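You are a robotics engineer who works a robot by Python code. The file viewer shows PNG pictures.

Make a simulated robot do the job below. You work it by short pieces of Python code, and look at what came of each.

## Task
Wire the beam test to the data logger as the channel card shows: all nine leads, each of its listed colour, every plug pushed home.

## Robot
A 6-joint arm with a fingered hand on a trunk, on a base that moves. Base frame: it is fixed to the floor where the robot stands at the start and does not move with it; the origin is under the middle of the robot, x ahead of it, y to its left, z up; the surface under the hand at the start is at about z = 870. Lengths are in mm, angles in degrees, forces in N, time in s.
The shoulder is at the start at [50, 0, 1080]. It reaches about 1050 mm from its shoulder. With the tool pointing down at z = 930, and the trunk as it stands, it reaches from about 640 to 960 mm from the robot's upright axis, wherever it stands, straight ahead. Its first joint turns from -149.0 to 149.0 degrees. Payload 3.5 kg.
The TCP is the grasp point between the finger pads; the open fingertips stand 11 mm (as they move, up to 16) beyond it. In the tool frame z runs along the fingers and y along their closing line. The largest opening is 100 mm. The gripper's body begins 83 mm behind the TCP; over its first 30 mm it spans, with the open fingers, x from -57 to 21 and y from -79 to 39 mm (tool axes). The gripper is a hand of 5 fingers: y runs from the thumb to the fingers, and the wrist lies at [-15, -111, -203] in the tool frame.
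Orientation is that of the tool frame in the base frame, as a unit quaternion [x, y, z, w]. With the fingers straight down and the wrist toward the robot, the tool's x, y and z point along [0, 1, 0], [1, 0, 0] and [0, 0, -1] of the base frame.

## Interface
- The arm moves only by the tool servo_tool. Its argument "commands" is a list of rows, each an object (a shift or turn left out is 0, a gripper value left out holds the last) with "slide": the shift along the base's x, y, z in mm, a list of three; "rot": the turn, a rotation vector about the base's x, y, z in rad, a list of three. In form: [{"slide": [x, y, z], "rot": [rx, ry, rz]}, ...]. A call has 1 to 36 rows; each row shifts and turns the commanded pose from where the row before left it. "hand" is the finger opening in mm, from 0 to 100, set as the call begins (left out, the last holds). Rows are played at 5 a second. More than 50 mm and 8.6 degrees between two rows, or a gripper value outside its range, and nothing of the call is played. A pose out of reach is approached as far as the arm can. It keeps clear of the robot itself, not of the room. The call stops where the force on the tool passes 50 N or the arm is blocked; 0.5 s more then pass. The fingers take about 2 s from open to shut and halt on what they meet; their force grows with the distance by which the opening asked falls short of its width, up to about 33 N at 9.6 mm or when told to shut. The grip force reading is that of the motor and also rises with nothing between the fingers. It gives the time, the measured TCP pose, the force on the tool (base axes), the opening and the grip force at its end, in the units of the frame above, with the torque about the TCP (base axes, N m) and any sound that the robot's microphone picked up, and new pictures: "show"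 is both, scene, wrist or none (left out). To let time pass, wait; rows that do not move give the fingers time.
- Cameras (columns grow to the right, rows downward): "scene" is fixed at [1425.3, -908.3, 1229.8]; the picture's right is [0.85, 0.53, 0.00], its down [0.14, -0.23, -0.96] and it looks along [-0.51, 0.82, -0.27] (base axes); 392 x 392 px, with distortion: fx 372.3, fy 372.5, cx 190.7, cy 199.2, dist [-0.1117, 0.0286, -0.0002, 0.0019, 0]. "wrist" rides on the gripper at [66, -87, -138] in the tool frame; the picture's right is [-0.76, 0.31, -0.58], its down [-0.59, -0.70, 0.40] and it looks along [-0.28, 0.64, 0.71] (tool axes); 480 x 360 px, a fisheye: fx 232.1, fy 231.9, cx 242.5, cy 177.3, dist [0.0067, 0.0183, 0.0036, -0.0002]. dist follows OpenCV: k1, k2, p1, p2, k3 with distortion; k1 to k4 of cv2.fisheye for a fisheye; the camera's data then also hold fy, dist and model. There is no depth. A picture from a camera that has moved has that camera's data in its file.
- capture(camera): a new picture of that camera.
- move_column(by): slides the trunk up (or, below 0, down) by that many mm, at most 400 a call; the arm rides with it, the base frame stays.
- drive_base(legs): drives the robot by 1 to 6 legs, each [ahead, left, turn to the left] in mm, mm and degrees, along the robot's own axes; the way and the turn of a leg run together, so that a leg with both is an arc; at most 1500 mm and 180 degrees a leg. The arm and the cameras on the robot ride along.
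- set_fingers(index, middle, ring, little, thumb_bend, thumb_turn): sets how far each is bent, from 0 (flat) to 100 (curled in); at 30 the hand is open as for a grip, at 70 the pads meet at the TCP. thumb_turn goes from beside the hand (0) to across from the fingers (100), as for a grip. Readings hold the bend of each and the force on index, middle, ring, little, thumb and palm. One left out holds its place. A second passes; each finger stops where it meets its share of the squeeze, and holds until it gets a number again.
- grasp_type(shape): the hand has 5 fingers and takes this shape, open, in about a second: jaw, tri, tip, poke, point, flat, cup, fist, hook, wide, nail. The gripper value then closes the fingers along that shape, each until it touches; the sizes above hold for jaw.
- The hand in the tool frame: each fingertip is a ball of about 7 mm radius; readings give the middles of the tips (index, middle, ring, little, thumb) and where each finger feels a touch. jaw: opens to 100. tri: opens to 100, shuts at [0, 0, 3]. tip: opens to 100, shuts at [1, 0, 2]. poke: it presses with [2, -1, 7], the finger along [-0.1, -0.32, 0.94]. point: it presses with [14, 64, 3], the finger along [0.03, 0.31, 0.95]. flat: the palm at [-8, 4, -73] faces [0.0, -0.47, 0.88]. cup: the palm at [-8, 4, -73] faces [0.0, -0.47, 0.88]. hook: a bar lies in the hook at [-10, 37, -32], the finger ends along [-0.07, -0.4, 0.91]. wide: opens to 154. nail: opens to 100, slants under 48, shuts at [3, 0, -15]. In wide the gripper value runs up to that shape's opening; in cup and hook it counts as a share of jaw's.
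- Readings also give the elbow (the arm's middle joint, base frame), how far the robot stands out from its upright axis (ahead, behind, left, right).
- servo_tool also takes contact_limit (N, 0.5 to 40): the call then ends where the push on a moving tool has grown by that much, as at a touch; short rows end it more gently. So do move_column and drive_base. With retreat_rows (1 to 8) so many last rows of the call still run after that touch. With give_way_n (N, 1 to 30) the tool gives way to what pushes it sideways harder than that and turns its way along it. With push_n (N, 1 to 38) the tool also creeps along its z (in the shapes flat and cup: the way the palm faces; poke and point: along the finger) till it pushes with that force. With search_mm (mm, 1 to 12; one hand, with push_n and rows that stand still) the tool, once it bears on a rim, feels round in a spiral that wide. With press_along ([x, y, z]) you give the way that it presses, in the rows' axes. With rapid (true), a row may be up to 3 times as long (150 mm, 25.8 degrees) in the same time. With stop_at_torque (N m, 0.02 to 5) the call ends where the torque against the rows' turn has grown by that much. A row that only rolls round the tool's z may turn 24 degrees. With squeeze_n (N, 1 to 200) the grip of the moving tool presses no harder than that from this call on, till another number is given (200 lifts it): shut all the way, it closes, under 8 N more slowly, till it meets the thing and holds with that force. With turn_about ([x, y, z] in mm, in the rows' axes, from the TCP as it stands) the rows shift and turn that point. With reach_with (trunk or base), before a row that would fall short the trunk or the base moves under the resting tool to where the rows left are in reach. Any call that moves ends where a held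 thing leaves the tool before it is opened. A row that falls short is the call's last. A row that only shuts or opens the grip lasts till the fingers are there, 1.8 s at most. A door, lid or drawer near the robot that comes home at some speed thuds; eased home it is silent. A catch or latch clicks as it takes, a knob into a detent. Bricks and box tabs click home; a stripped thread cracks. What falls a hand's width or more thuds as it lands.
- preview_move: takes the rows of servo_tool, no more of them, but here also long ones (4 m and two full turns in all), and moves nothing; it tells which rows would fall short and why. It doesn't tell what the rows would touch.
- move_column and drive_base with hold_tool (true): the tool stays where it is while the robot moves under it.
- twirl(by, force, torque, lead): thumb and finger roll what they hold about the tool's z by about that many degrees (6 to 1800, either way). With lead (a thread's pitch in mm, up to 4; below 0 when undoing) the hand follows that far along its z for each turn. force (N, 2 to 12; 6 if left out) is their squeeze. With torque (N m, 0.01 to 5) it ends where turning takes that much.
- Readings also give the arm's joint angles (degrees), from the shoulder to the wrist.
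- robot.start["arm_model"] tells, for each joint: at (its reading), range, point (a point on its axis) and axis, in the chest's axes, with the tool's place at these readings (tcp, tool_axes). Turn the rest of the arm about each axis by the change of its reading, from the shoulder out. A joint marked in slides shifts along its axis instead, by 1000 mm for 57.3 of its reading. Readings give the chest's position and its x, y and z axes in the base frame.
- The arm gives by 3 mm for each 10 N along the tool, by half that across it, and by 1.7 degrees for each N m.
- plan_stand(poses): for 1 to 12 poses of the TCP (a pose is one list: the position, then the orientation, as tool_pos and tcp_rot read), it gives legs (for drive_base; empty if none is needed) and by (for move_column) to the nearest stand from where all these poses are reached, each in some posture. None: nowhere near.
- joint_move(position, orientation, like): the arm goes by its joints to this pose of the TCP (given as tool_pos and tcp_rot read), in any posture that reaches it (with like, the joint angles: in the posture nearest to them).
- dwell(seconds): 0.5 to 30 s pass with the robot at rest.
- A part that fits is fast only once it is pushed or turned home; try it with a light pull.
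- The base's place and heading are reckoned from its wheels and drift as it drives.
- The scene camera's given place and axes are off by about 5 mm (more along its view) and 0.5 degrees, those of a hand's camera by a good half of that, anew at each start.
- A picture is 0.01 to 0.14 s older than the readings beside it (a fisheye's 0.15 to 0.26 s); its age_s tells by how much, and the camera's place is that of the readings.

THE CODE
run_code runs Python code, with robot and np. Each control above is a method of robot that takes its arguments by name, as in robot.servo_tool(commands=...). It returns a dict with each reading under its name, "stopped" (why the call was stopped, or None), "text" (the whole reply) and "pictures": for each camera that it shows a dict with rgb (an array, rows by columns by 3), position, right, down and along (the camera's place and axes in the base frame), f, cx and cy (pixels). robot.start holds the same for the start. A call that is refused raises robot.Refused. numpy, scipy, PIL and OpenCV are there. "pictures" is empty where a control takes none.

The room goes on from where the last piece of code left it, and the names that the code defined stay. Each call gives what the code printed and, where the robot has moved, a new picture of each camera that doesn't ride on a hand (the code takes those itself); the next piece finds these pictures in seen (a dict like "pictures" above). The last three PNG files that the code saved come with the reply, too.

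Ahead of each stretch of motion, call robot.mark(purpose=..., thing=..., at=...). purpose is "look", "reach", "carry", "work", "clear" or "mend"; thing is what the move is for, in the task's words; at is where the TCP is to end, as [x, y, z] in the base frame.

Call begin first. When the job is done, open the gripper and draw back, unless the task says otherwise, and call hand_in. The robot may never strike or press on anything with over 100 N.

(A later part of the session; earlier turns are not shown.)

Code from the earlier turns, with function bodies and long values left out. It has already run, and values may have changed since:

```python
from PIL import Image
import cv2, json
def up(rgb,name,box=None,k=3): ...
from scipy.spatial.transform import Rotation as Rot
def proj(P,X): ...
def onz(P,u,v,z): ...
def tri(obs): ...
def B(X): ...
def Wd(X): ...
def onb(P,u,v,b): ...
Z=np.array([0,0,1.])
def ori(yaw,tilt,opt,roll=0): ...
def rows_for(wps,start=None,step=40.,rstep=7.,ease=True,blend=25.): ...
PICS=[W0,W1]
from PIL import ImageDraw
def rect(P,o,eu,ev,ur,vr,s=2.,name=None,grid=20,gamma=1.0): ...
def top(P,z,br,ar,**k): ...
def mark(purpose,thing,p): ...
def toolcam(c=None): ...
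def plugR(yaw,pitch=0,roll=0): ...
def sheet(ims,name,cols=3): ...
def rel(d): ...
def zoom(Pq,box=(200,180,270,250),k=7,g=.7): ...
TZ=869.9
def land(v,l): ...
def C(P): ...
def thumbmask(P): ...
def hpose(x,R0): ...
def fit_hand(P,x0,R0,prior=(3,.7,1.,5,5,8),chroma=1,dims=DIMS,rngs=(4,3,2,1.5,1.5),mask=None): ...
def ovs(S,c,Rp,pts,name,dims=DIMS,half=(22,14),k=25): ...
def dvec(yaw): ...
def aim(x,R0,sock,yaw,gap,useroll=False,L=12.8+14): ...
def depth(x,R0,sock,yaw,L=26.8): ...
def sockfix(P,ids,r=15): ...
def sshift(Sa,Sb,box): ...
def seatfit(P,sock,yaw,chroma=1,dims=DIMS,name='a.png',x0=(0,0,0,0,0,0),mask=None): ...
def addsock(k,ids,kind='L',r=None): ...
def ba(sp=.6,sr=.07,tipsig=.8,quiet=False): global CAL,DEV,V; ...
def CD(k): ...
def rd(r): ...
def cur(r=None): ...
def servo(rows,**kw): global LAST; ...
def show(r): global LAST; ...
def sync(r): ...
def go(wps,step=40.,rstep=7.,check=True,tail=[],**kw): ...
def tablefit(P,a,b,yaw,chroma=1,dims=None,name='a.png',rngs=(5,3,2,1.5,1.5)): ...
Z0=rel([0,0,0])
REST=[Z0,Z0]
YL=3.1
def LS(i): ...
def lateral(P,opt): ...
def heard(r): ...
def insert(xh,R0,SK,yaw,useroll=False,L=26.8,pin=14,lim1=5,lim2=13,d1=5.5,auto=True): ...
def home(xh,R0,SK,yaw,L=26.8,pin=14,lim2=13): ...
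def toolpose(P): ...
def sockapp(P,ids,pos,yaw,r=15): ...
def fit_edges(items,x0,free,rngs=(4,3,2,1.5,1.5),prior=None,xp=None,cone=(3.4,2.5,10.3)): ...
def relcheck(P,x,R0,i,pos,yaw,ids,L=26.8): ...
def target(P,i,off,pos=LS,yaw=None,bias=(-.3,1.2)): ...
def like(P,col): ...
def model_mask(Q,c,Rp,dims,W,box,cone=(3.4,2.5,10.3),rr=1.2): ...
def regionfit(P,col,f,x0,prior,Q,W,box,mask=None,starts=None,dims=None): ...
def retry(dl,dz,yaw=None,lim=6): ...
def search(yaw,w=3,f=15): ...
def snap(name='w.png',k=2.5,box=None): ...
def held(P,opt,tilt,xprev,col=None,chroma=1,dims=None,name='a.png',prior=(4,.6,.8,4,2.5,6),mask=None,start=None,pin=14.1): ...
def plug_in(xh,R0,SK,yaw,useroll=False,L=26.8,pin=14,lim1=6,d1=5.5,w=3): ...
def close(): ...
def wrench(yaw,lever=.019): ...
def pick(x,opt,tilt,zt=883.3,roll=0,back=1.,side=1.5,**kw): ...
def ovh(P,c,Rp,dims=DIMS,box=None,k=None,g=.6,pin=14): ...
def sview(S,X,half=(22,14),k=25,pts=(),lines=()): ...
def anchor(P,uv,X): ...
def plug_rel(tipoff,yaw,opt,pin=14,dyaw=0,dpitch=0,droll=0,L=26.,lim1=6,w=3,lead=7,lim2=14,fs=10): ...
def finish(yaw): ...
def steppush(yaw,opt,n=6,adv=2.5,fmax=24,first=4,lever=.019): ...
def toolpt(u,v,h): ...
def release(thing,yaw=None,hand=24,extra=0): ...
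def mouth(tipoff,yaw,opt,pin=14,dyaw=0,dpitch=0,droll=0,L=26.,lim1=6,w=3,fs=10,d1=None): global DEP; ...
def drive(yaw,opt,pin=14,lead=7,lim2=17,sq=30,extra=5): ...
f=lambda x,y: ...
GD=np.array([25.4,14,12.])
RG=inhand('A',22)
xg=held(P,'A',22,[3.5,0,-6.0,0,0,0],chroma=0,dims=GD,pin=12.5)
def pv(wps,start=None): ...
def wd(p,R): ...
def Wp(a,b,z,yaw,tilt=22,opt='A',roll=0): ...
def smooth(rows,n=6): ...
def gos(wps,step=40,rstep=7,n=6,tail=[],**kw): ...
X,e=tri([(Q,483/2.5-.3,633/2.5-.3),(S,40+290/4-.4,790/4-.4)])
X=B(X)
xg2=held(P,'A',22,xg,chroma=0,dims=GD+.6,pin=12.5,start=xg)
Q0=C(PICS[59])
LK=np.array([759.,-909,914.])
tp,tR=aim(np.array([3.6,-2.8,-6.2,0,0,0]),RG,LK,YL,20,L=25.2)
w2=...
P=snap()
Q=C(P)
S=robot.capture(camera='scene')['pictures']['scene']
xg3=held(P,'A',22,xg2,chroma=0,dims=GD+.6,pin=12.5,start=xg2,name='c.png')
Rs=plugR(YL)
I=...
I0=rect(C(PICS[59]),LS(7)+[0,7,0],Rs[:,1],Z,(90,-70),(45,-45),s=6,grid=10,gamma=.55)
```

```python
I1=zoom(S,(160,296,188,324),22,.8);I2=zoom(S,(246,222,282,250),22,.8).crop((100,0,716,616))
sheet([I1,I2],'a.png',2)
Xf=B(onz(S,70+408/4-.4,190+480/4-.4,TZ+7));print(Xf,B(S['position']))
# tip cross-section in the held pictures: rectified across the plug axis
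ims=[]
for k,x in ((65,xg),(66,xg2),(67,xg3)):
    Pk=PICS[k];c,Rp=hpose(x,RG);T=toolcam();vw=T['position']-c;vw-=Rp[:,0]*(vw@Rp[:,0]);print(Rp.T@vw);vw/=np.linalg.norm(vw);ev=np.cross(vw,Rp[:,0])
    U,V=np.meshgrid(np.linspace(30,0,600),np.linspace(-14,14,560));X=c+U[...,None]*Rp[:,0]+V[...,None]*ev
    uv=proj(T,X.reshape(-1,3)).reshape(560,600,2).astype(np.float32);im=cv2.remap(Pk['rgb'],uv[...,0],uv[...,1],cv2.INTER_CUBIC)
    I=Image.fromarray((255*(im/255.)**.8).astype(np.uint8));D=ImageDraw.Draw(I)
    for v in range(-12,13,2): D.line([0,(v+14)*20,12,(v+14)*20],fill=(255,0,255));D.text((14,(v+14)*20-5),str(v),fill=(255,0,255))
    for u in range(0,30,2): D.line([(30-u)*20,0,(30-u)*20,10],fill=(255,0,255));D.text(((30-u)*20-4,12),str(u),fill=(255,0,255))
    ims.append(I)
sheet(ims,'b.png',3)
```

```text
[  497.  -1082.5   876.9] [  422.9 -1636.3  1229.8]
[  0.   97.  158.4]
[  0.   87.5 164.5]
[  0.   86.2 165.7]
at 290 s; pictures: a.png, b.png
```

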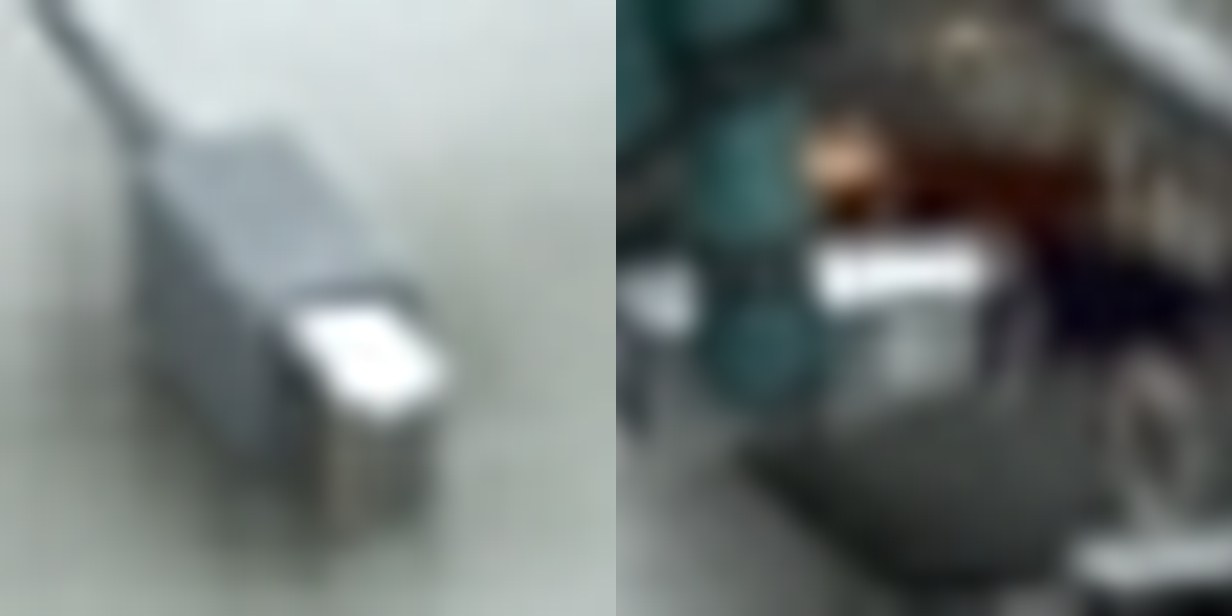

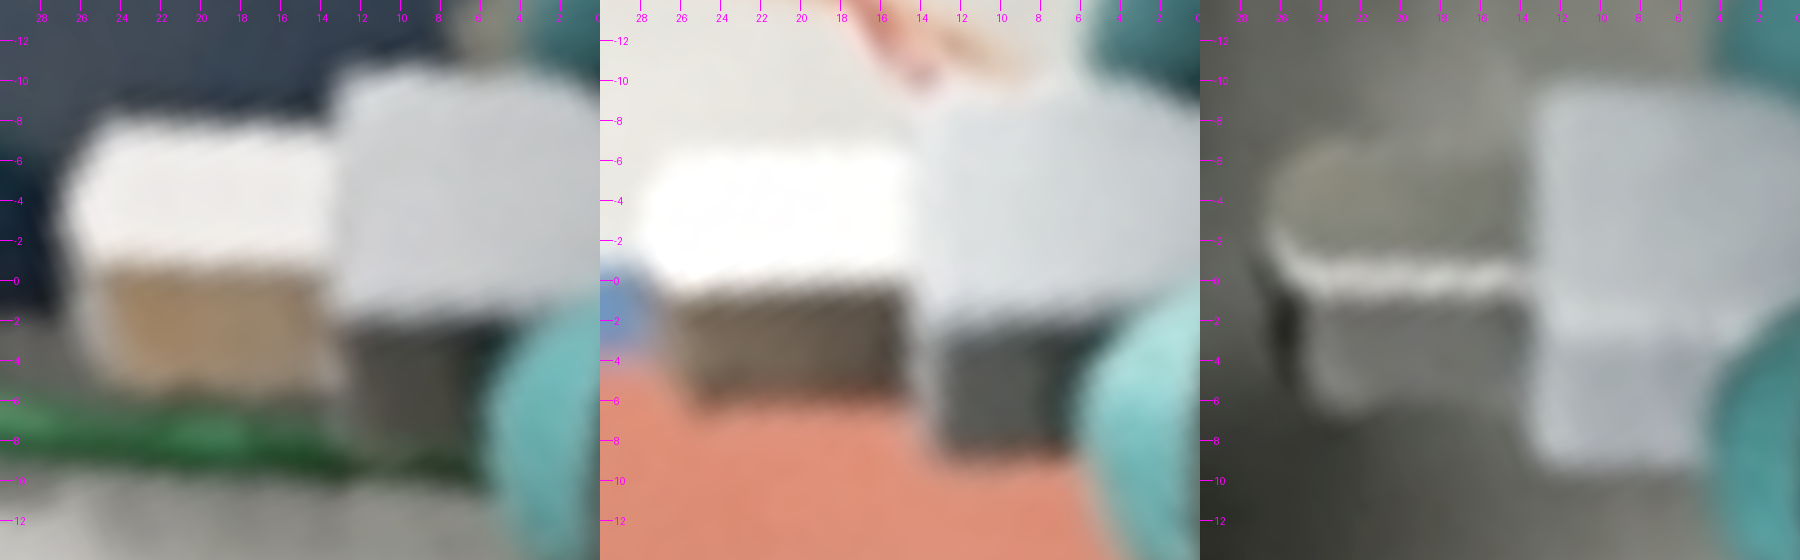

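```python
S=robot.capture(camera='scene')['pictures']['scene']
top(S,TZ+2,(-780,-1160),(780,400),s=2.6,name='a.png',grid=20)
uvL=(140+362/8-.5,145+400/8-.5)
print(B(onz(Q,*uvL,914.)),toolpose(P)[0],cur()[0])
top(C(PICS[60]),TZ+2,(-780,-1160),(780,400),s=2.6,name='b.png',grid=20)
top(Q,TZ+2,(-780,-1160),(780,400),s=2.6,name='c.png',grid=20)
```

```text
[ 758.3 -916.5  914. ] [ 708.3 -908.3  933.4] [ 707.6 -908.5  932.9]
at 290 s; pictures: a.png, b.png, c.png
```

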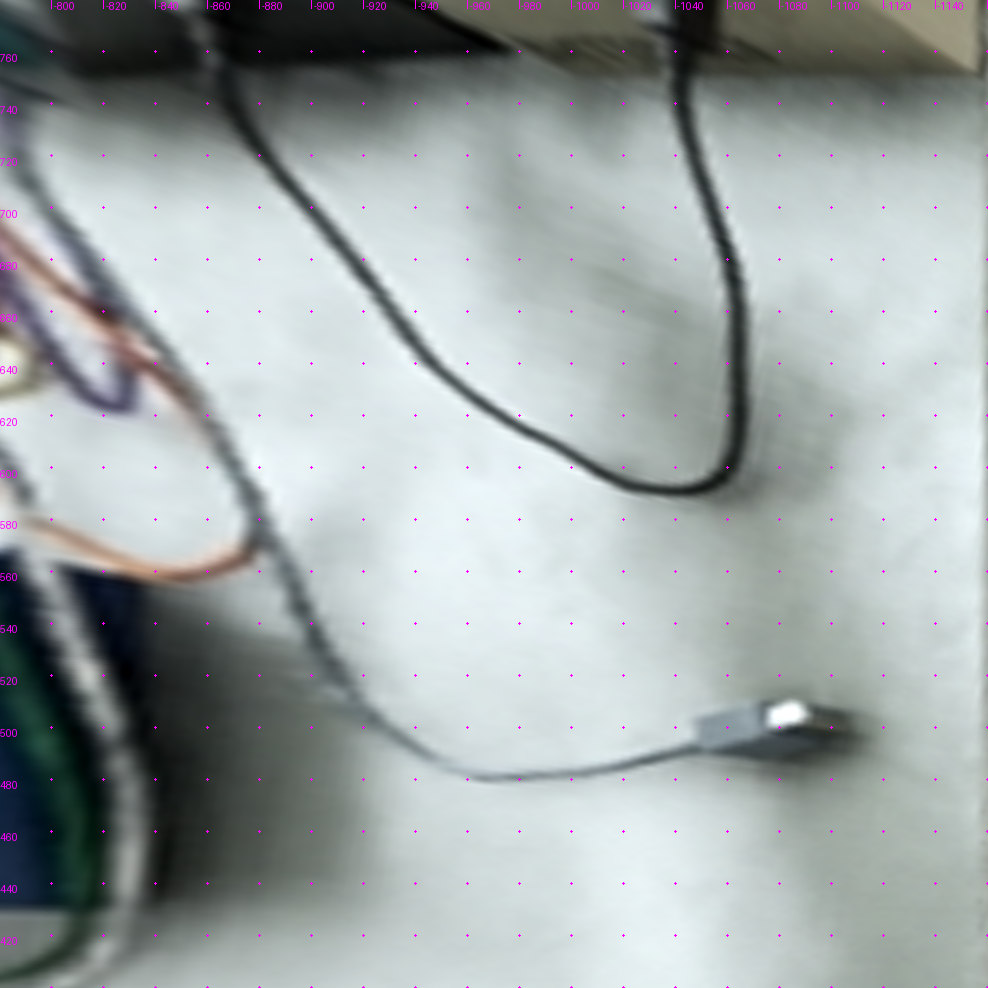

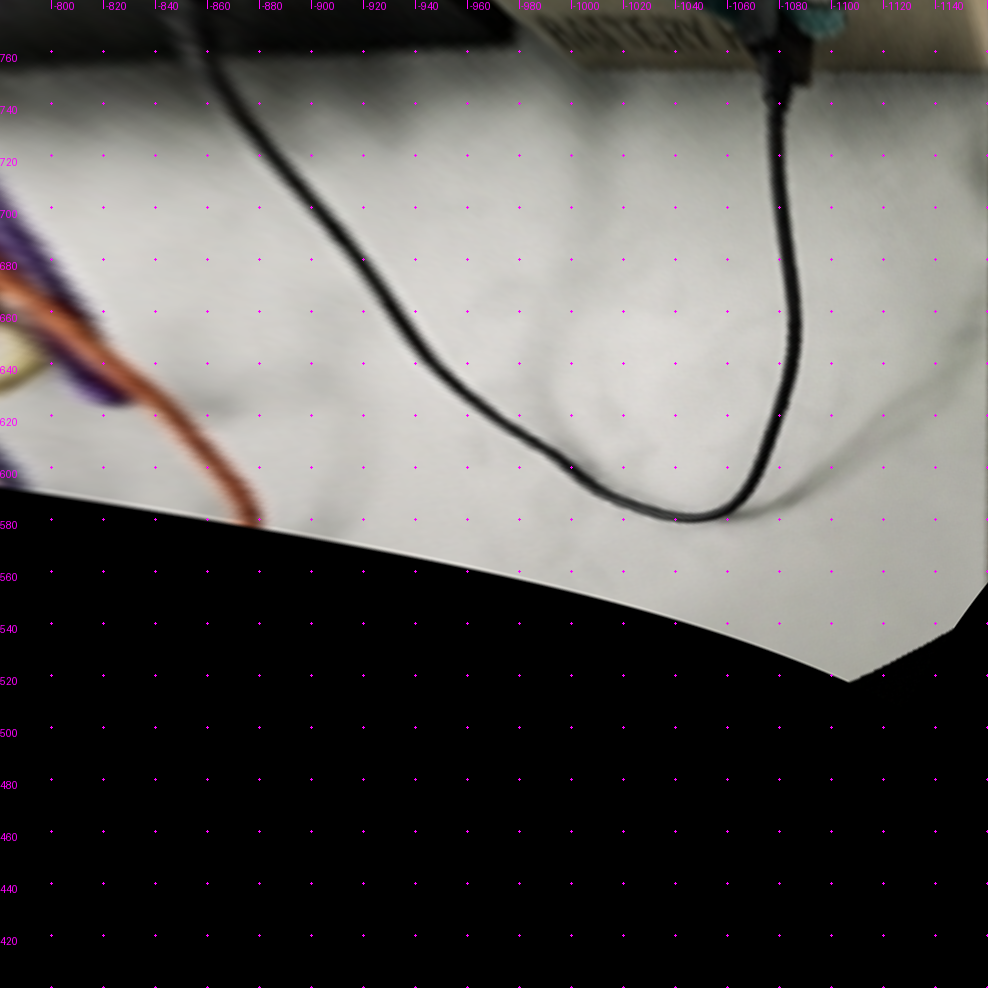

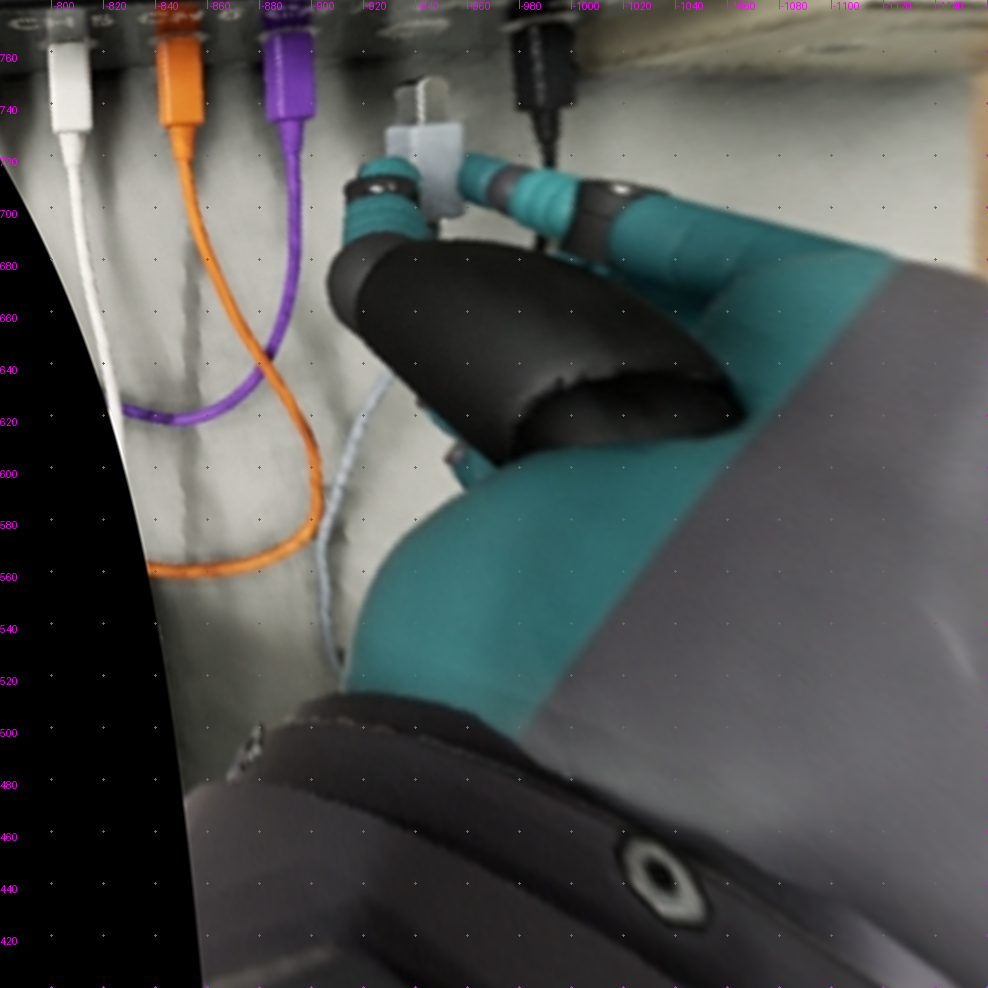

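```python
yw=25.;d=dvec(yw);e=dvec(yw+90);Rg=ori(yw,22,'A')
tg=np.array([602,-937,884.3])
mark('mend','grey lead plug (set down to roll it a quarter turn)',tg)
r=go([(np.array([650,-920,922.]),ori(14,22,'A')),(tg+[2,0,10],Rg),(tg,Rg)],step=24,rstep=6,tail=[Z0])
P=snap(name=None)
r=servo([Z0,Z0,rel([0,0,5]),rel([0,0,7]),rel(e*4+Z*4),rel(e*6+Z*1),rel(e*2)]+REST,hand=26);show(r);print(r['fingertips'][0],r['fingertips'][4])
P=snap(box=(120,110,360,330),k=4);Q=C(P)
```

```text
t 292.3 tcp [ 601.7 -935.6  884.2] F [1.2 0.9 2. ] open 8.6 ff [18.2, 0.0, 0.1, 0.0, 18.1, 0.0] [] 
pic 68
t 295.0 tcp [ 596.7 -925.6  900.5] F [-0.2 -0.1 -0.2] open 27.3 ff [0.1, 0.0, 0.0, 0.0, 0.0, 0.0] [] 
[-0.8, 19.9, 3.7] [0.0, -21.1, 2.9]
pic 69
at 295 s; pictures: scene, w.png
```

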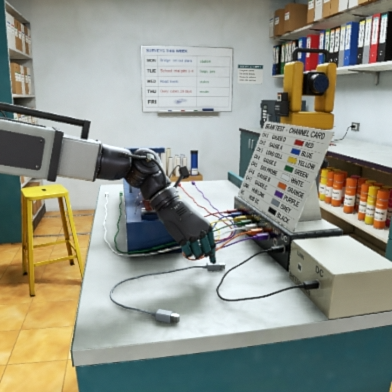

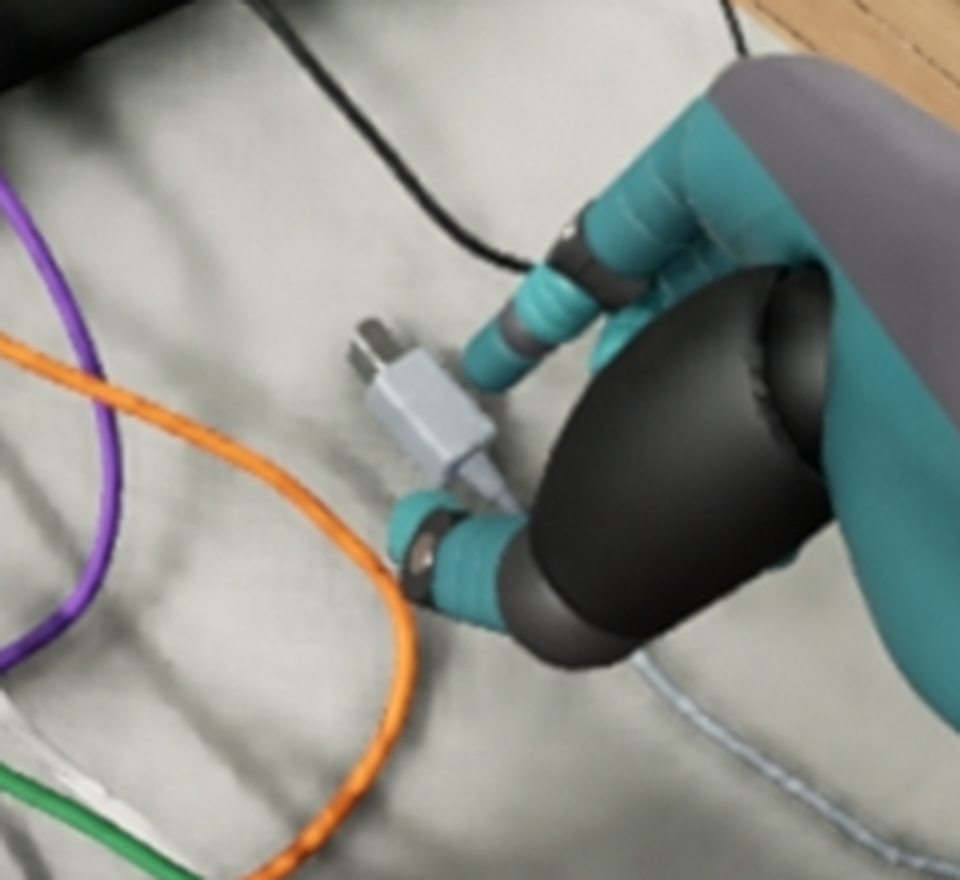

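```python
GD=np.array([25.6,14,14.])
c0=B(onz(Q,120+430/4-.4,110+415/4-.4,TZ+9));t0=B(onz(Q,120+358/4-.4,110+330/4-.4,TZ+8));print(c0,np.degrees(np.arctan2(*(t0-c0)[[1,0]])))
x=tablefit(P,c0[0],c0[1],np.degrees(np.arctan2(*(t0-c0)[[1,0]])),chroma=0,dims=GD,rngs=(3,2,1.5,1.2))
top(Q,TZ+7,(-900,-980),(650,570),s=10,name='b.png',grid=10)
print(toolpose(P)[0],cur()[0])
S=seen['scene'];up(S['rgb'],'s.png',(90,230,300,340),5)
```

```text
[ 609.7 -932.8  878.9] -5.5852316513459135
plug on bench [ 610.3 -933.3   -2.8] 0.2
[ 596.8 -925.4  900.8] [ 596.7 -925.5  900.9]
at 295 s; pictures: a.png, b.png, s.png
```

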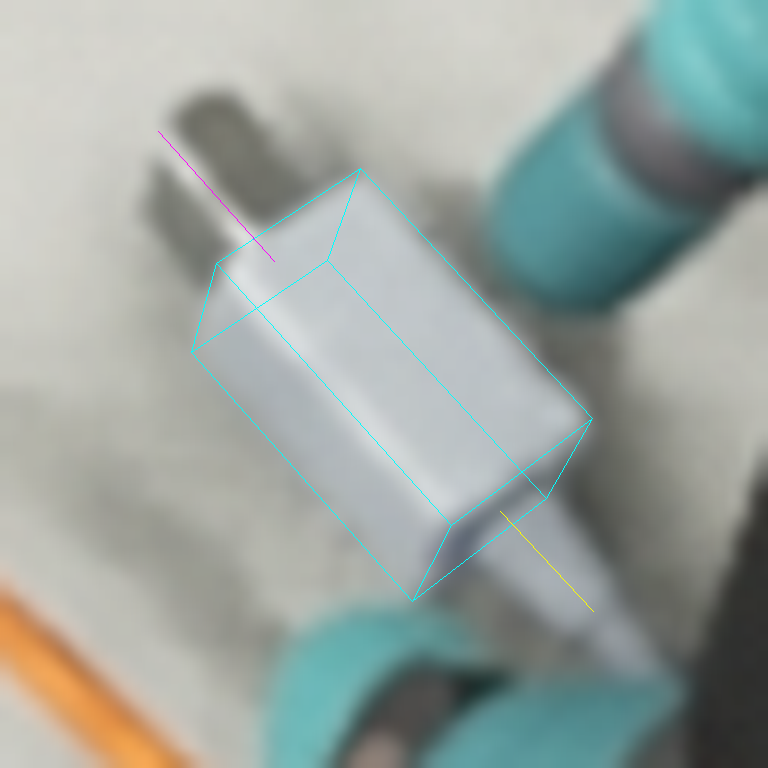

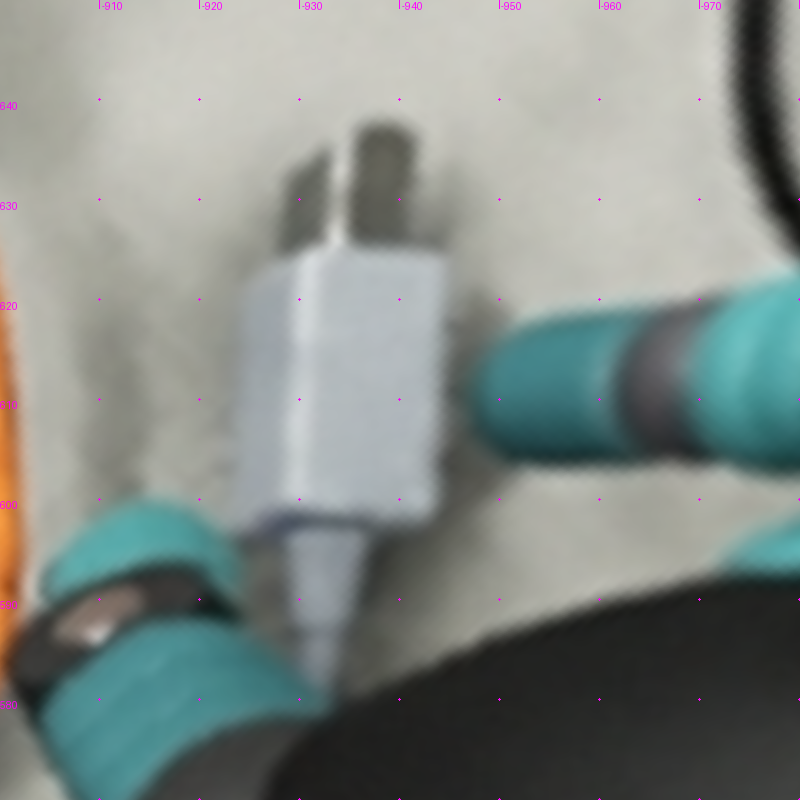

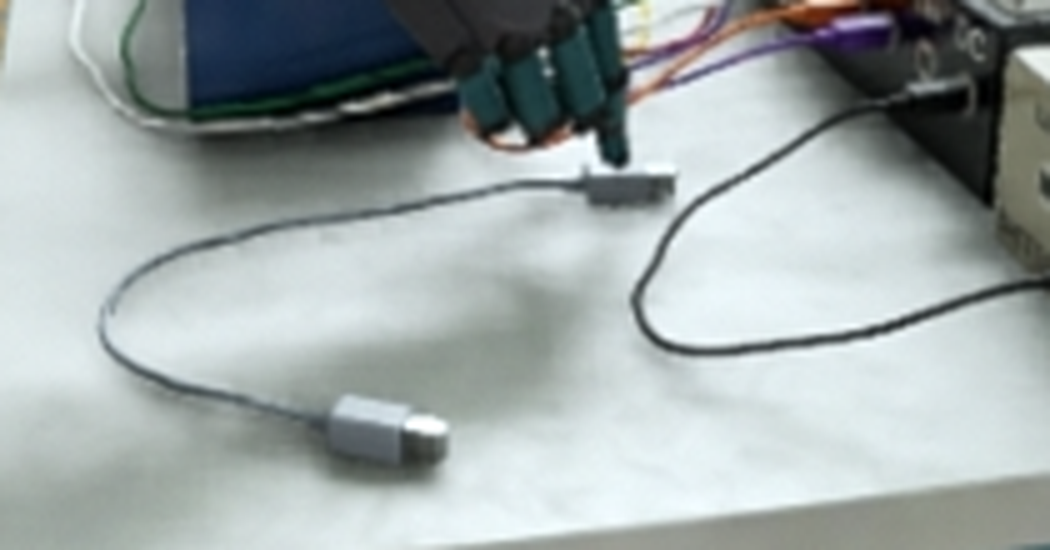

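```python
def rollplug(x,opt,tilt,hyaw=None,s0=4.,drag=26,first=True):
    hyaw=x[2] if hyaw is None else hyaw
    Rg=ori(hyaw,tilt,opt);sg=-1 if opt=='A' else 1;u=dvec(x[2]+90)*sg;d=dvec(x[2])
    ti=np.array(LAST['fingertips'][0]);cen=np.array([x[0],x[1],TZ+21+1.2])+u*s0-d*1.5
    tg=cen-Rg@ti;print('tcp',tg)
    if first: r=go([(tg+[0,0,5],Rg),(tg+[0,0,1.5],Rg)],step=8,rstep=7)
    r=servo([Z0]*3,push_n=3,press_along=[0,0,-1]);show(r);print(r.get('touch'))
    return u
mark('mend','grey lead plug (quarter roll)',[608,-941,884])
u=rollplug(x,'A',21,hyaw=-1)
P=snap(box=(120,110,360,330),k=4);Q=C(P)
```

```text
tcp [ 608.4 -917.3  895.8]
t 297.1 tcp [ 600.4 -936.3  910.2] F [ 0.2  0.2 -0.6] open 27.3 ff [0.0, 0.0, 0.0, 0.0, 0.1, 0.1] [] STOP: stopped in row 5: the arm was blocked (hand on something outside); the commanded pose is n
t 298.1 tcp [ 603.4 -937.   908.8] F [-0.1 -0.4  0.9] open 27.3 ff [0.0, 0.0, 0.0, 0.0, 0.1, 0.0] [] 
None
pic 70
at 298 s; hardest press of base, trunk or arm so far: 31 N; pictures: scene, w.png
```

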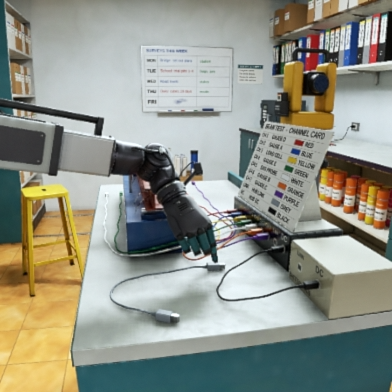

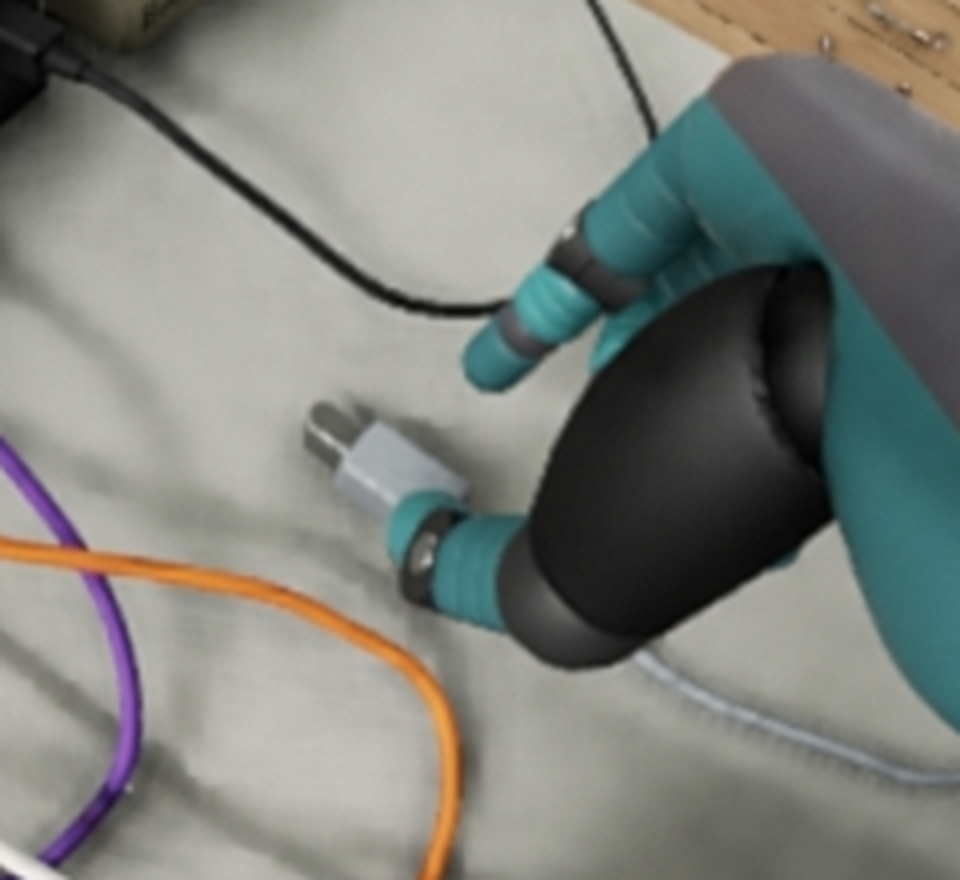

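```python
print(LAST['text']);p,R=cur();print(p,R,p+R@np.array([-15,-111,-203.]))
print(Rot.from_matrix(R@ori(0,21,'A').T).as_euler('ZYX',degrees=True))
S1=seen['scene'];up(S1['rgb'],'s.png',(100,120,240,280),7)
```

```text
time_s: 298.1
tool_pos: [1080.3, -273.8, 908.8]
tcp_rot: [0.879, 0.437, 0.17, -0.083]
force: [0.2, -0.4, 0.9]
mean force: [0.31, 0.05, 0.18]
moment: [0.03, 0.02, -0.01]
opening: 27.3
gripper_force: 0.0
shape: tip
bend: [58.0, 91.0, 93.0, 96.0, 59.0, 100.0]
finger forces: [0.0, 0.0, 0.0, 0.0, 0.1, 0.0]
fingertips: [[-0.8, 19.9, 3.7], [-7.7, -12.3, -32.3], [-24.2, -17.4, -40.1], [-32.8, -15.6, -49.7], [0.0, -21.1, 2.9]]
joint angles: [-57.7, 77.7, 0.0, 4.8, -43.0, -66.5, 115.9]
elbow: [882.5, -362.3, 1113.3]
joints allow a turn about the tool's z of: [80.0, -60.0]
trunk travel left (down, up): [-707.0, 3.0]
robot x, y, heading: [590.4, -747.1, -0.0]
stands out: [514.0, 347.0, 556.0, 315.0]
chest position: [590.0, -741.7, 1212.2]
chest axes: [[1.0, -0.0042, 0.0011], [0.0042, 1.0, -0.0017], [-0.0011, 0.0017, 1.0]]
hardest press of base, trunk or arm so far: 31 N
stops so far: 1
[ 603.4 -937.   908.8] [[ 0.9  0.2  0.4]
 [ 0.2 -1.   0.1]
 [ 0.4  0.  -0.9]] [ 496.2 -842.4 1091.4]
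[ 9.8 -0.8 -0.2]
at 298 s; hardest press of base, trunk or arm so far: 31 N; pictures: s.png
```

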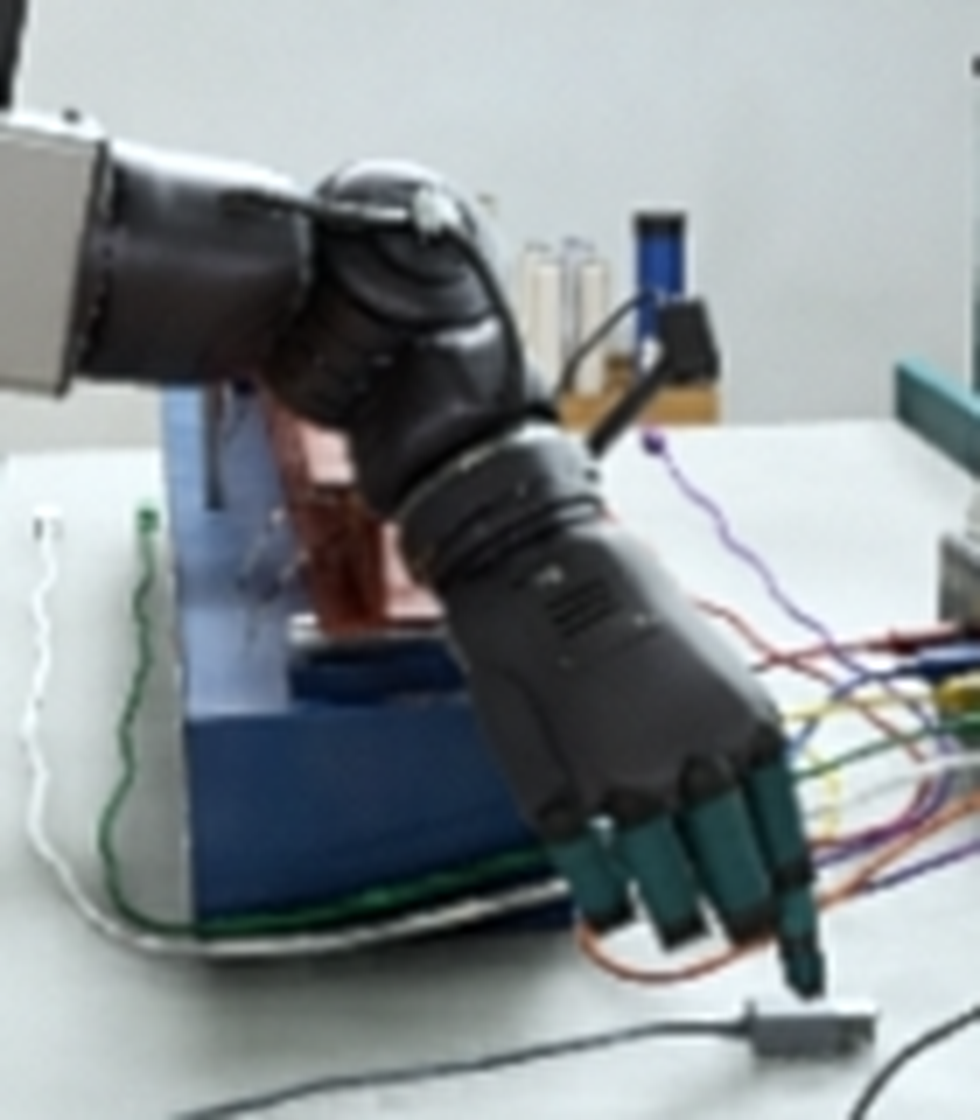

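```python
def shoulder():
    c=np.array(LAST['chest position']);ax=np.array(LAST['chest axes']);return B(c+ax[0]*50.7)
def cyl(p0,p1,r,n=8,m=16):
    ax=(p1-p0)/np.linalg.norm(p1-p0);u=np.cross(ax,[.3,.2,.9]);u/=np.linalg.norm(u);v=np.cross(ax,u);an=np.linspace(0,2*np.pi,m,endpoint=False)
    return np.array([p0+(p1-p0)*t+r*(np.cos(q)*u+np.sin(q)*v) for t in np.linspace(0,1,n) for q in an])
def parts(p,R,sh=None):
    sh=shoulder() if sh is None else sh
    w=p+R@np.array([-15,-111,-203.]);f=(w-sh)/np.linalg.norm(w-sh);fl=R@np.array([0,.6,.8]);ax=np.cross(f,fl);ax/=np.linalg.norm(ax)
    T=lambda X:p+np.array(X,float)@R.T
    return dict(arm=cyl(w-f*400,w-f*95,55,12),roll=cyl(w-f*95,w,37,5),pitch=cyl(w-ax*65,w+ax*65,33,7),flange=cyl(w,w+fl*105,35,6),
      cam=cyl(T([66,-87,-138])-R@np.array([-.28,.64,.71])*25,T([66,-87,-138])+R@np.array([-.28,.64,.71])*5,24,2),
      palm=T([[x,y,z] for x in np.linspace(-57,22,5) for y,z in[(42,-75),(38,-100),(10,-127),(-55,-60),(-70,-100),(-42,-35),(33,-45)]]+[[x,y,z] for x in(-48,-28,-8) for y,z in[(30,-18),(10,-12)]]))
OBS=dict(rig=([434,-822,860],[565,-284,951]),beam=([476,-817,951],[517,-290,1023]),frame=([437,-572,951],[562,-535,1085]),table=([337,-1160,800],[890,-72,869.9]),logger=([752,-978,860],[890,-650,953]),hub=([754,-1158,860],[890,-1000,954]))
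def clear(p,R,sh=None,skip=(),n=3):
    out=[]
    for k,X in parts(p,R,sh).items():
        for o,(lo,hi) in OBS.items():
            if o in skip: continue
            q=np.maximum(np.array(lo)-X,X-np.array(hi));dd=np.linalg.norm(np.maximum(q,0),axis=1)+np.minimum(q.max(1),0);out.append((round(float(dd.min())),k,o))
    return sorted(out)[:n]
print(shoulder());print('now',clear(p,R));print('setdown',clear(np.array([601.7,-935.6,884]),ori(25,22,'A')));print('target',clear(np.array([608.4,-917.3,896]),ori(-1,21,'A')))
for tl in (0,5,10,15):
    for yw in (-3,5,12): print(tl,yw,clear(np.array([608.4,-917.3,896]),ori(yw,tl,'A'),skip=['table'],n=2),clear(np.array([607,-943,882]),ori(yw,tl,'A'),skip=['table'],n=2))
I=zoom(S1,(100,120,240,280),7,1.);D=ImageDraw.Draw(I)
for k,X in parts(p,R).items():
    for u_,v_ in (proj(S1,Wd(X))+[-2,-1]-[100,120]+.5)*7: D.ellipse([u_-1.5,v_-1.5,u_+1.5,v_+1.5],fill=dict(arm='yellow',roll='cyan',pitch='red',flange='lime',cam='white',palm='magenta')[k])
I.save('a.png')
for uv in [(290,235),(333,129)]: print('card',onb(S1,*uv,-945))
```

```text
[ -37.4 -979.6 1212.3]
now [(2, 'pitch', 'beam'), (27, 'flange', 'beam'), (32, 'palm', 'table')]
setdown [(1, 'pitch', 'beam'), (7, 'palm', 'table'), (36, 'flange', 'beam')]
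target [(-9, 'pitch', 'beam'), (3, 'flange', 'beam'), (20, 'palm', 'table')]
0 -3 [(38, 'palm', 'rig'), (40, 'arm', 'beam')] [(37, 'arm', 'beam'), (39, 'pitch', 'beam')]
0 5 [(35, 'pitch', 'beam'), (40, 'arm', 'beam')] [(25, 'pitch', 'beam'), (39, 'arm', 'beam')]
0 12 [(25, 'pitch', 'beam'), (40, 'flange', 'beam')] [(16, 'pitch', 'beam'), (42, 'arm', 'beam')]
5 -3 [(32, 'pitch', 'beam'), (37, 'palm', 'rig')] [(21, 'pitch', 'beam'), (36, 'arm', 'beam')]
5 5 [(21, 'pitch', 'beam'), (35, 'flange', 'beam')] [(11, 'pitch', 'beam'), (37, 'roll', 'beam')]
5 12 [(15, 'pitch', 'beam'), (30, 'flange', 'beam')] [(3, 'pitch', 'beam'), (35, 'flange', 'beam')]
10 -3 [(16, 'pitch', 'beam'), (29, 'flange', 'beam')] [(8, 'pitch', 'beam'), (32, 'roll', 'beam')]
10 5 [(9, 'pitch', 'beam'), (24, 'flange', 'beam')] [(-1, 'pitch', 'beam'), (28, 'flange', 'beam')]
10 12 [(7, 'pitch', 'beam'), (21, 'flange', 'beam')] [(3, 'pitch', 'beam'), (27, 'flange', 'beam')]
15 -3 [(3, 'pitch', 'beam'), (18, 'flange', 'beam')] [(-7, 'pitch', 'beam'), (20, 'flange', 'beam')]
15 5 [(0, 'pitch', 'beam'), (14, 'flange', 'beam')] [(-1, 'pitch', 'beam'), (18, 'flange', 'beam')]
15 12 [(-1, 'pitch', 'beam'), (14, 'flange', 'beam')] [(-1, 'pitch', 'beam'), (21, 'flange', 'beam')]
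card [ 775.1 -945.   940.8]
card [ 854.4 -945.  1166.2]
at 298 s; hardest press of base, trunk or arm so far: 31 N; pictures: a.png
```

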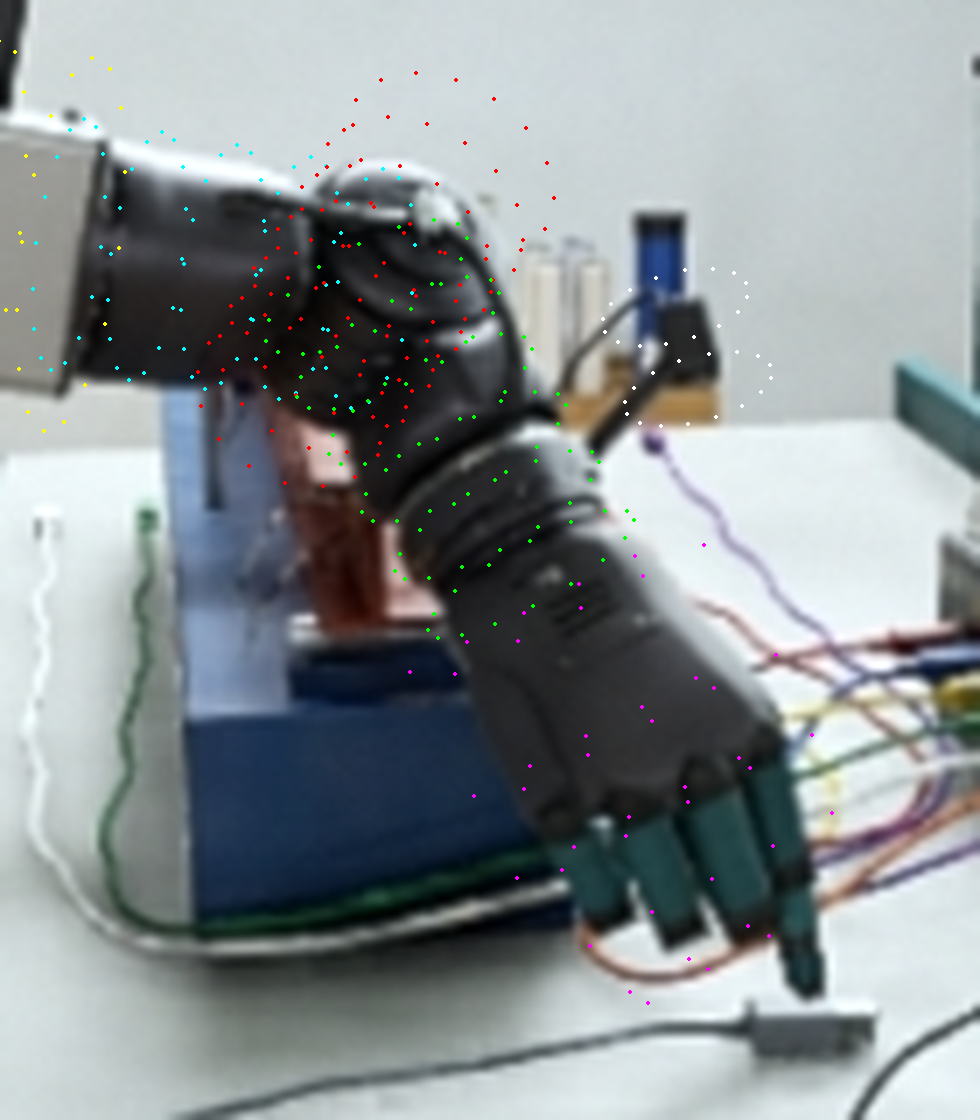

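```python
def pathclear(wps,skip=(),n=4):
    p,R=cur();rows=rows_for(wps,step=12,rstep=3,ease=False);out=[]
    for i,w in enumerate(rows):
        p=p+B(w['slide']);R=Rot.from_rotvec(B(w['rot'])).as_matrix()@R;c=clear(p,R,skip=skip,n=1)[0];out.append((c[0],c[1],c[2],i))
    return [o[0] for o in out],min(out)
x=tablefit(P,610.3,-933.3,-2.8,chroma=0,dims=GD,rngs=(3,2,1.5,1.2),name=None)
for tl,ro in ((5,0),(8,4),(12,6),(12,8)):
    Rg=ori(-3,tl,'A',ro);print(tl,ro,clear(np.array([608.4,-917.3,896]),Rg,skip=['table'],n=2),clear(np.array([607,-943,882]),Rg,skip=['table'],n=2))
Rg=ori(-3,6,'A',5)
print(pathclear([(np.array([609,-930,911.]),Rg),(np.array([609,-918,900.]),Rg)],skip=['table']))
print(sshift(S,S1,(112,215,175,262)))
```

```text
plug on bench [ 610.8 -934.2   -3.5] 0.13
5 0 [(32, 'pitch', 'beam'), (37, 'palm', 'rig')] [(21, 'pitch', 'beam'), (36, 'arm', 'beam')]
8 4 [(29, 'pitch', 'beam'), (39, 'flange', 'beam')] [(19, 'pitch', 'beam'), (46, 'arm', 'beam')]
12 6 [(23, 'pitch', 'beam'), (34, 'flange', 'beam')] [(11, 'pitch', 'beam'), (42, 'flange', 'beam')]
12 8 [(26, 'pitch', 'beam'), (38, 'flange', 'beam')] [(16, 'pitch', 'beam'), (47, 'flange', 'beam')]
([6, 12, 17, 23, 29, 37, 46, 47, 40], (6, 'pitch', 'beam', 0))
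([-0.009999999776482582, 0.03999999910593033], 0.993)
at 298 s; hardest press of base, trunk or arm so far: 31 N; pictures: none, as the robot has not moved
```

```python
Rg=ori(-3.5,10,'A',6);u=-dvec(x[2]+90);d=dvec(x[2])
ti=np.array(LAST['fingertips'][0]);cen=np.array([x[0],x[1],TZ+21+1.2])+u*4-d*2.5
tg=cen-Rg@ti;print(tg)
wps=[(np.array([609,-930,911.]),Rg),(tg+[0,0,6],Rg),(tg+[0,0,1.5],Rg)];print(pathclear(wps,skip=['table']))
mark('mend','grey lead plug (quarter roll)',tg)
r=go(wps,step=10,rstep=6)
assert not r['stopped']
r=servo([Z0]*3,push_n=3,press_along=[0,0,-1]);show(r);print(r.get('touch'))
P=snap(box=(120,110,360,330),k=4);Q=C(P)
```

```text
[ 609.4 -918.7  897.9]
([6, 12, 17, 24, 30, 38, 39, 32], (6, 'pitch', 'beam', 0))
t 299.9 tcp [ 607.6 -919.6  899.4] F [-0.8 -0.7  0.5] open 27.3 ff [0.0, 0.0, 0.0, 0.1, 0.1, 0.0] [] 
t 300.7 tcp [ 607.  -919.3  896. ] F [ 0.9 -0.7  0.1] open 27.3 ff [0.9, 0.1, 0.0, 0.0, 0.0, 0.0] [] 
[[-0.9, 21.4, 10.1], None, None, None, None]
pic 71
at 301 s; hardest press of base, trunk or arm so far: 31 N; pictures: scene, w.png
```

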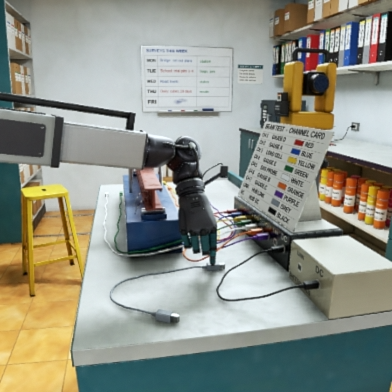

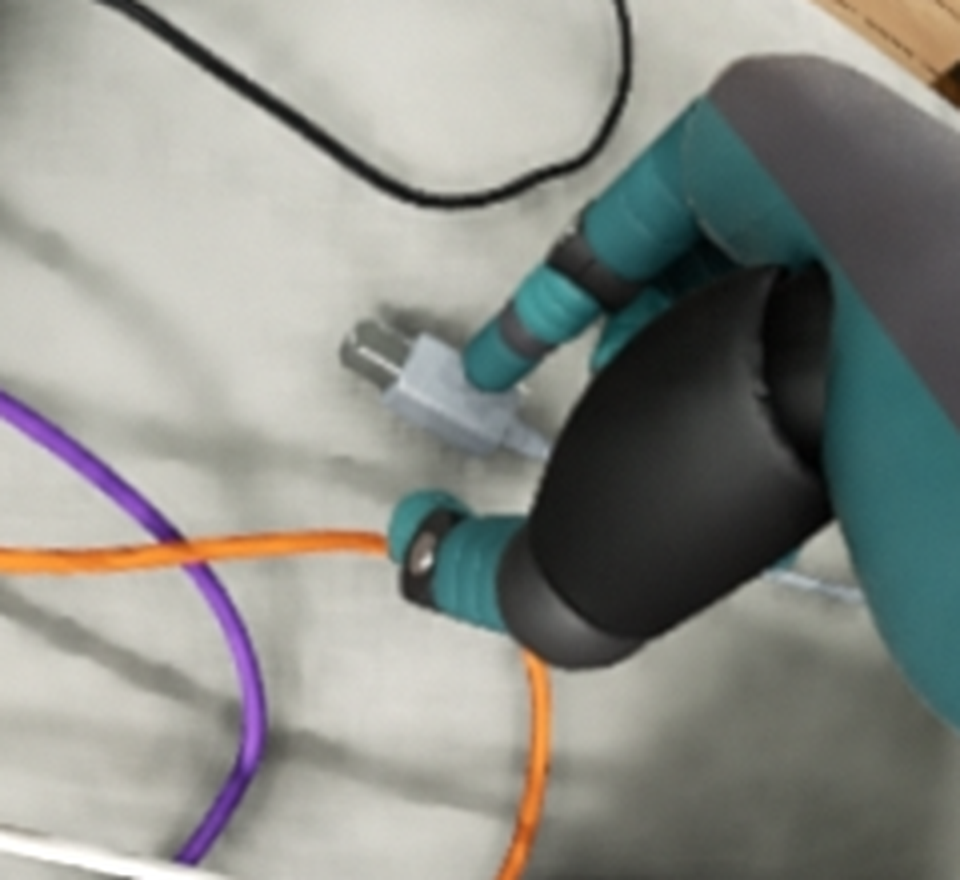

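```python
mark('mend','grey lead plug (quarter roll)',cur()[0]+u*26-Z*12)
r=servo([rel(u*2.0)]*13,push_n=3,press_along=[0,0,-1]);show(r);print(r.get('touch'),r['fingertips'][0],r['fingertips'][4])
P=snap(box=(120,110,360,330),k=4);Q=C(P)
```

```text
t 303.8 tcp [ 606.3 -944.4  889.3] F [0.1 0.  0.9] open 29.4 ff [0.1, 0.0, 0.0, 0.0, 0.3, 0.0] [] 
[None, None, None, None, [-0.9, -14.3, 4.7]] [-0.8, 19.9, 3.7] [0.0, -21.1, 2.9]
pic 72
at 304 s; hardest press of base, trunk or arm so far: 31 N; pictures: scene, w.png
```

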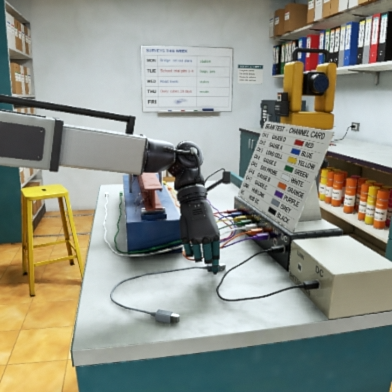

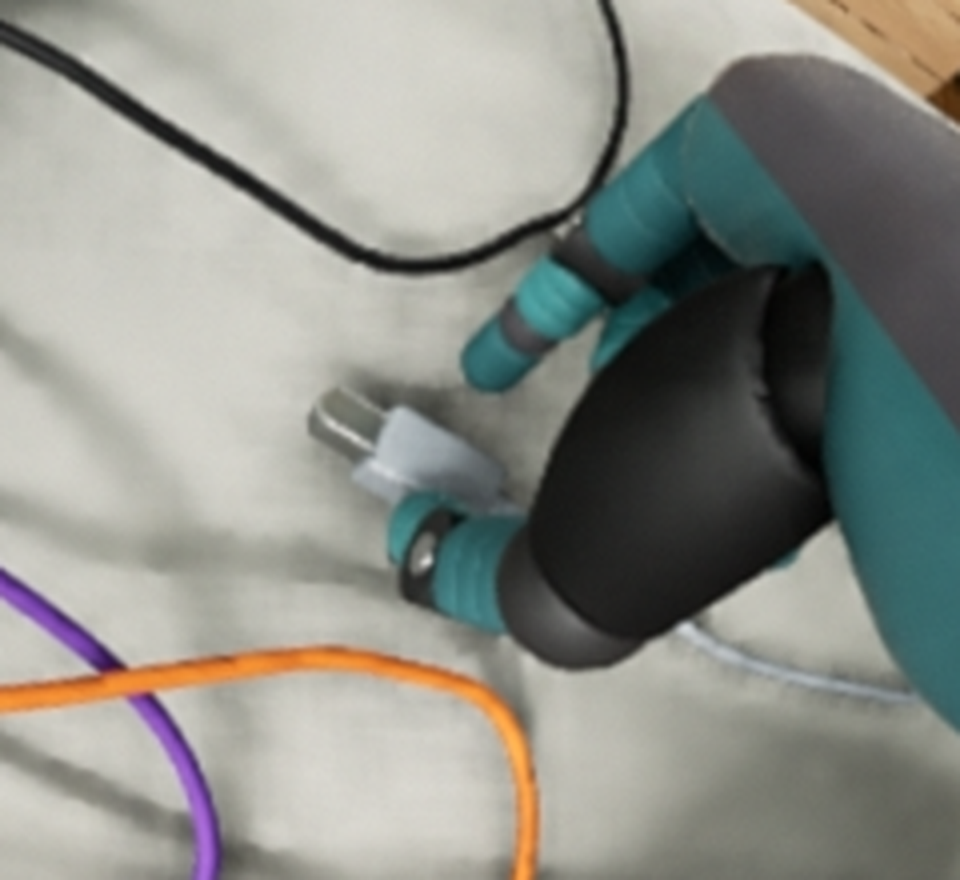

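```python
def tipview(P,c,Rp,Qc=None,W=Wd,g=.8):
    Qc=C(P) if Qc is None else Qc
    cam=B(Qc['position']) if W is Wd else Qc['position']
    vw=cam-c;vw-=Rp[:,0]*(vw@Rp[:,0]);vw/=np.linalg.norm(vw);ev=np.cross(vw,Rp[:,0]);print('view',np.round(Rp.T@vw,2).tolist())
    U,V=np.meshgrid(np.linspace(30,-15,720),np.linspace(-14,14,448));X=c+U[...,None]*Rp[:,0]+V[...,None]*ev
    uv=proj(Qc,W(X.reshape(-1,3))).reshape(448,720,2).astype(np.float32);im=cv2.remap(P['rgb'],uv[...,0],uv[...,1],cv2.INTER_CUBIC)
    I=Image.fromarray((255*(im/255.)**g).astype(np.uint8));D=ImageDraw.Draw(I)
    for v in range(-12,13,2): D.line([0,(v+14)*16,12,(v+14)*16],fill=(255,0,255));D.text((14,(v+14)*16-5),str(v),fill=(255,0,255))
    return I
c0=B(onz(Q,120+432/4-.4,110+465/4-.4,TZ+9));print(c0)
x2=tablefit(P,c0[0],c0[1],-4,chroma=0,dims=GD,rngs=(3,2,1.5,1.2))
sheet([tipview(PICS[70],np.r_[x[:2],TZ+7],plugR(x[2])),tipview(P,np.r_[x2[:2],TZ+7],plugR(x2[2]))],'b.png',1)
zoom(seen['scene'],(195,250,235,285),22,.8).save('s.png')
```

```text
[ 608.7 -938.6  878.9]
plug on bench [ 607.6 -937.3   -5.3] 0.43
view [0.0, 0.41, 0.91]
view [-0.0, 0.36, 0.93]
at 304 s; hardest press of base, trunk or arm so far: 31 N; pictures: a.png, b.png, s.png
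```

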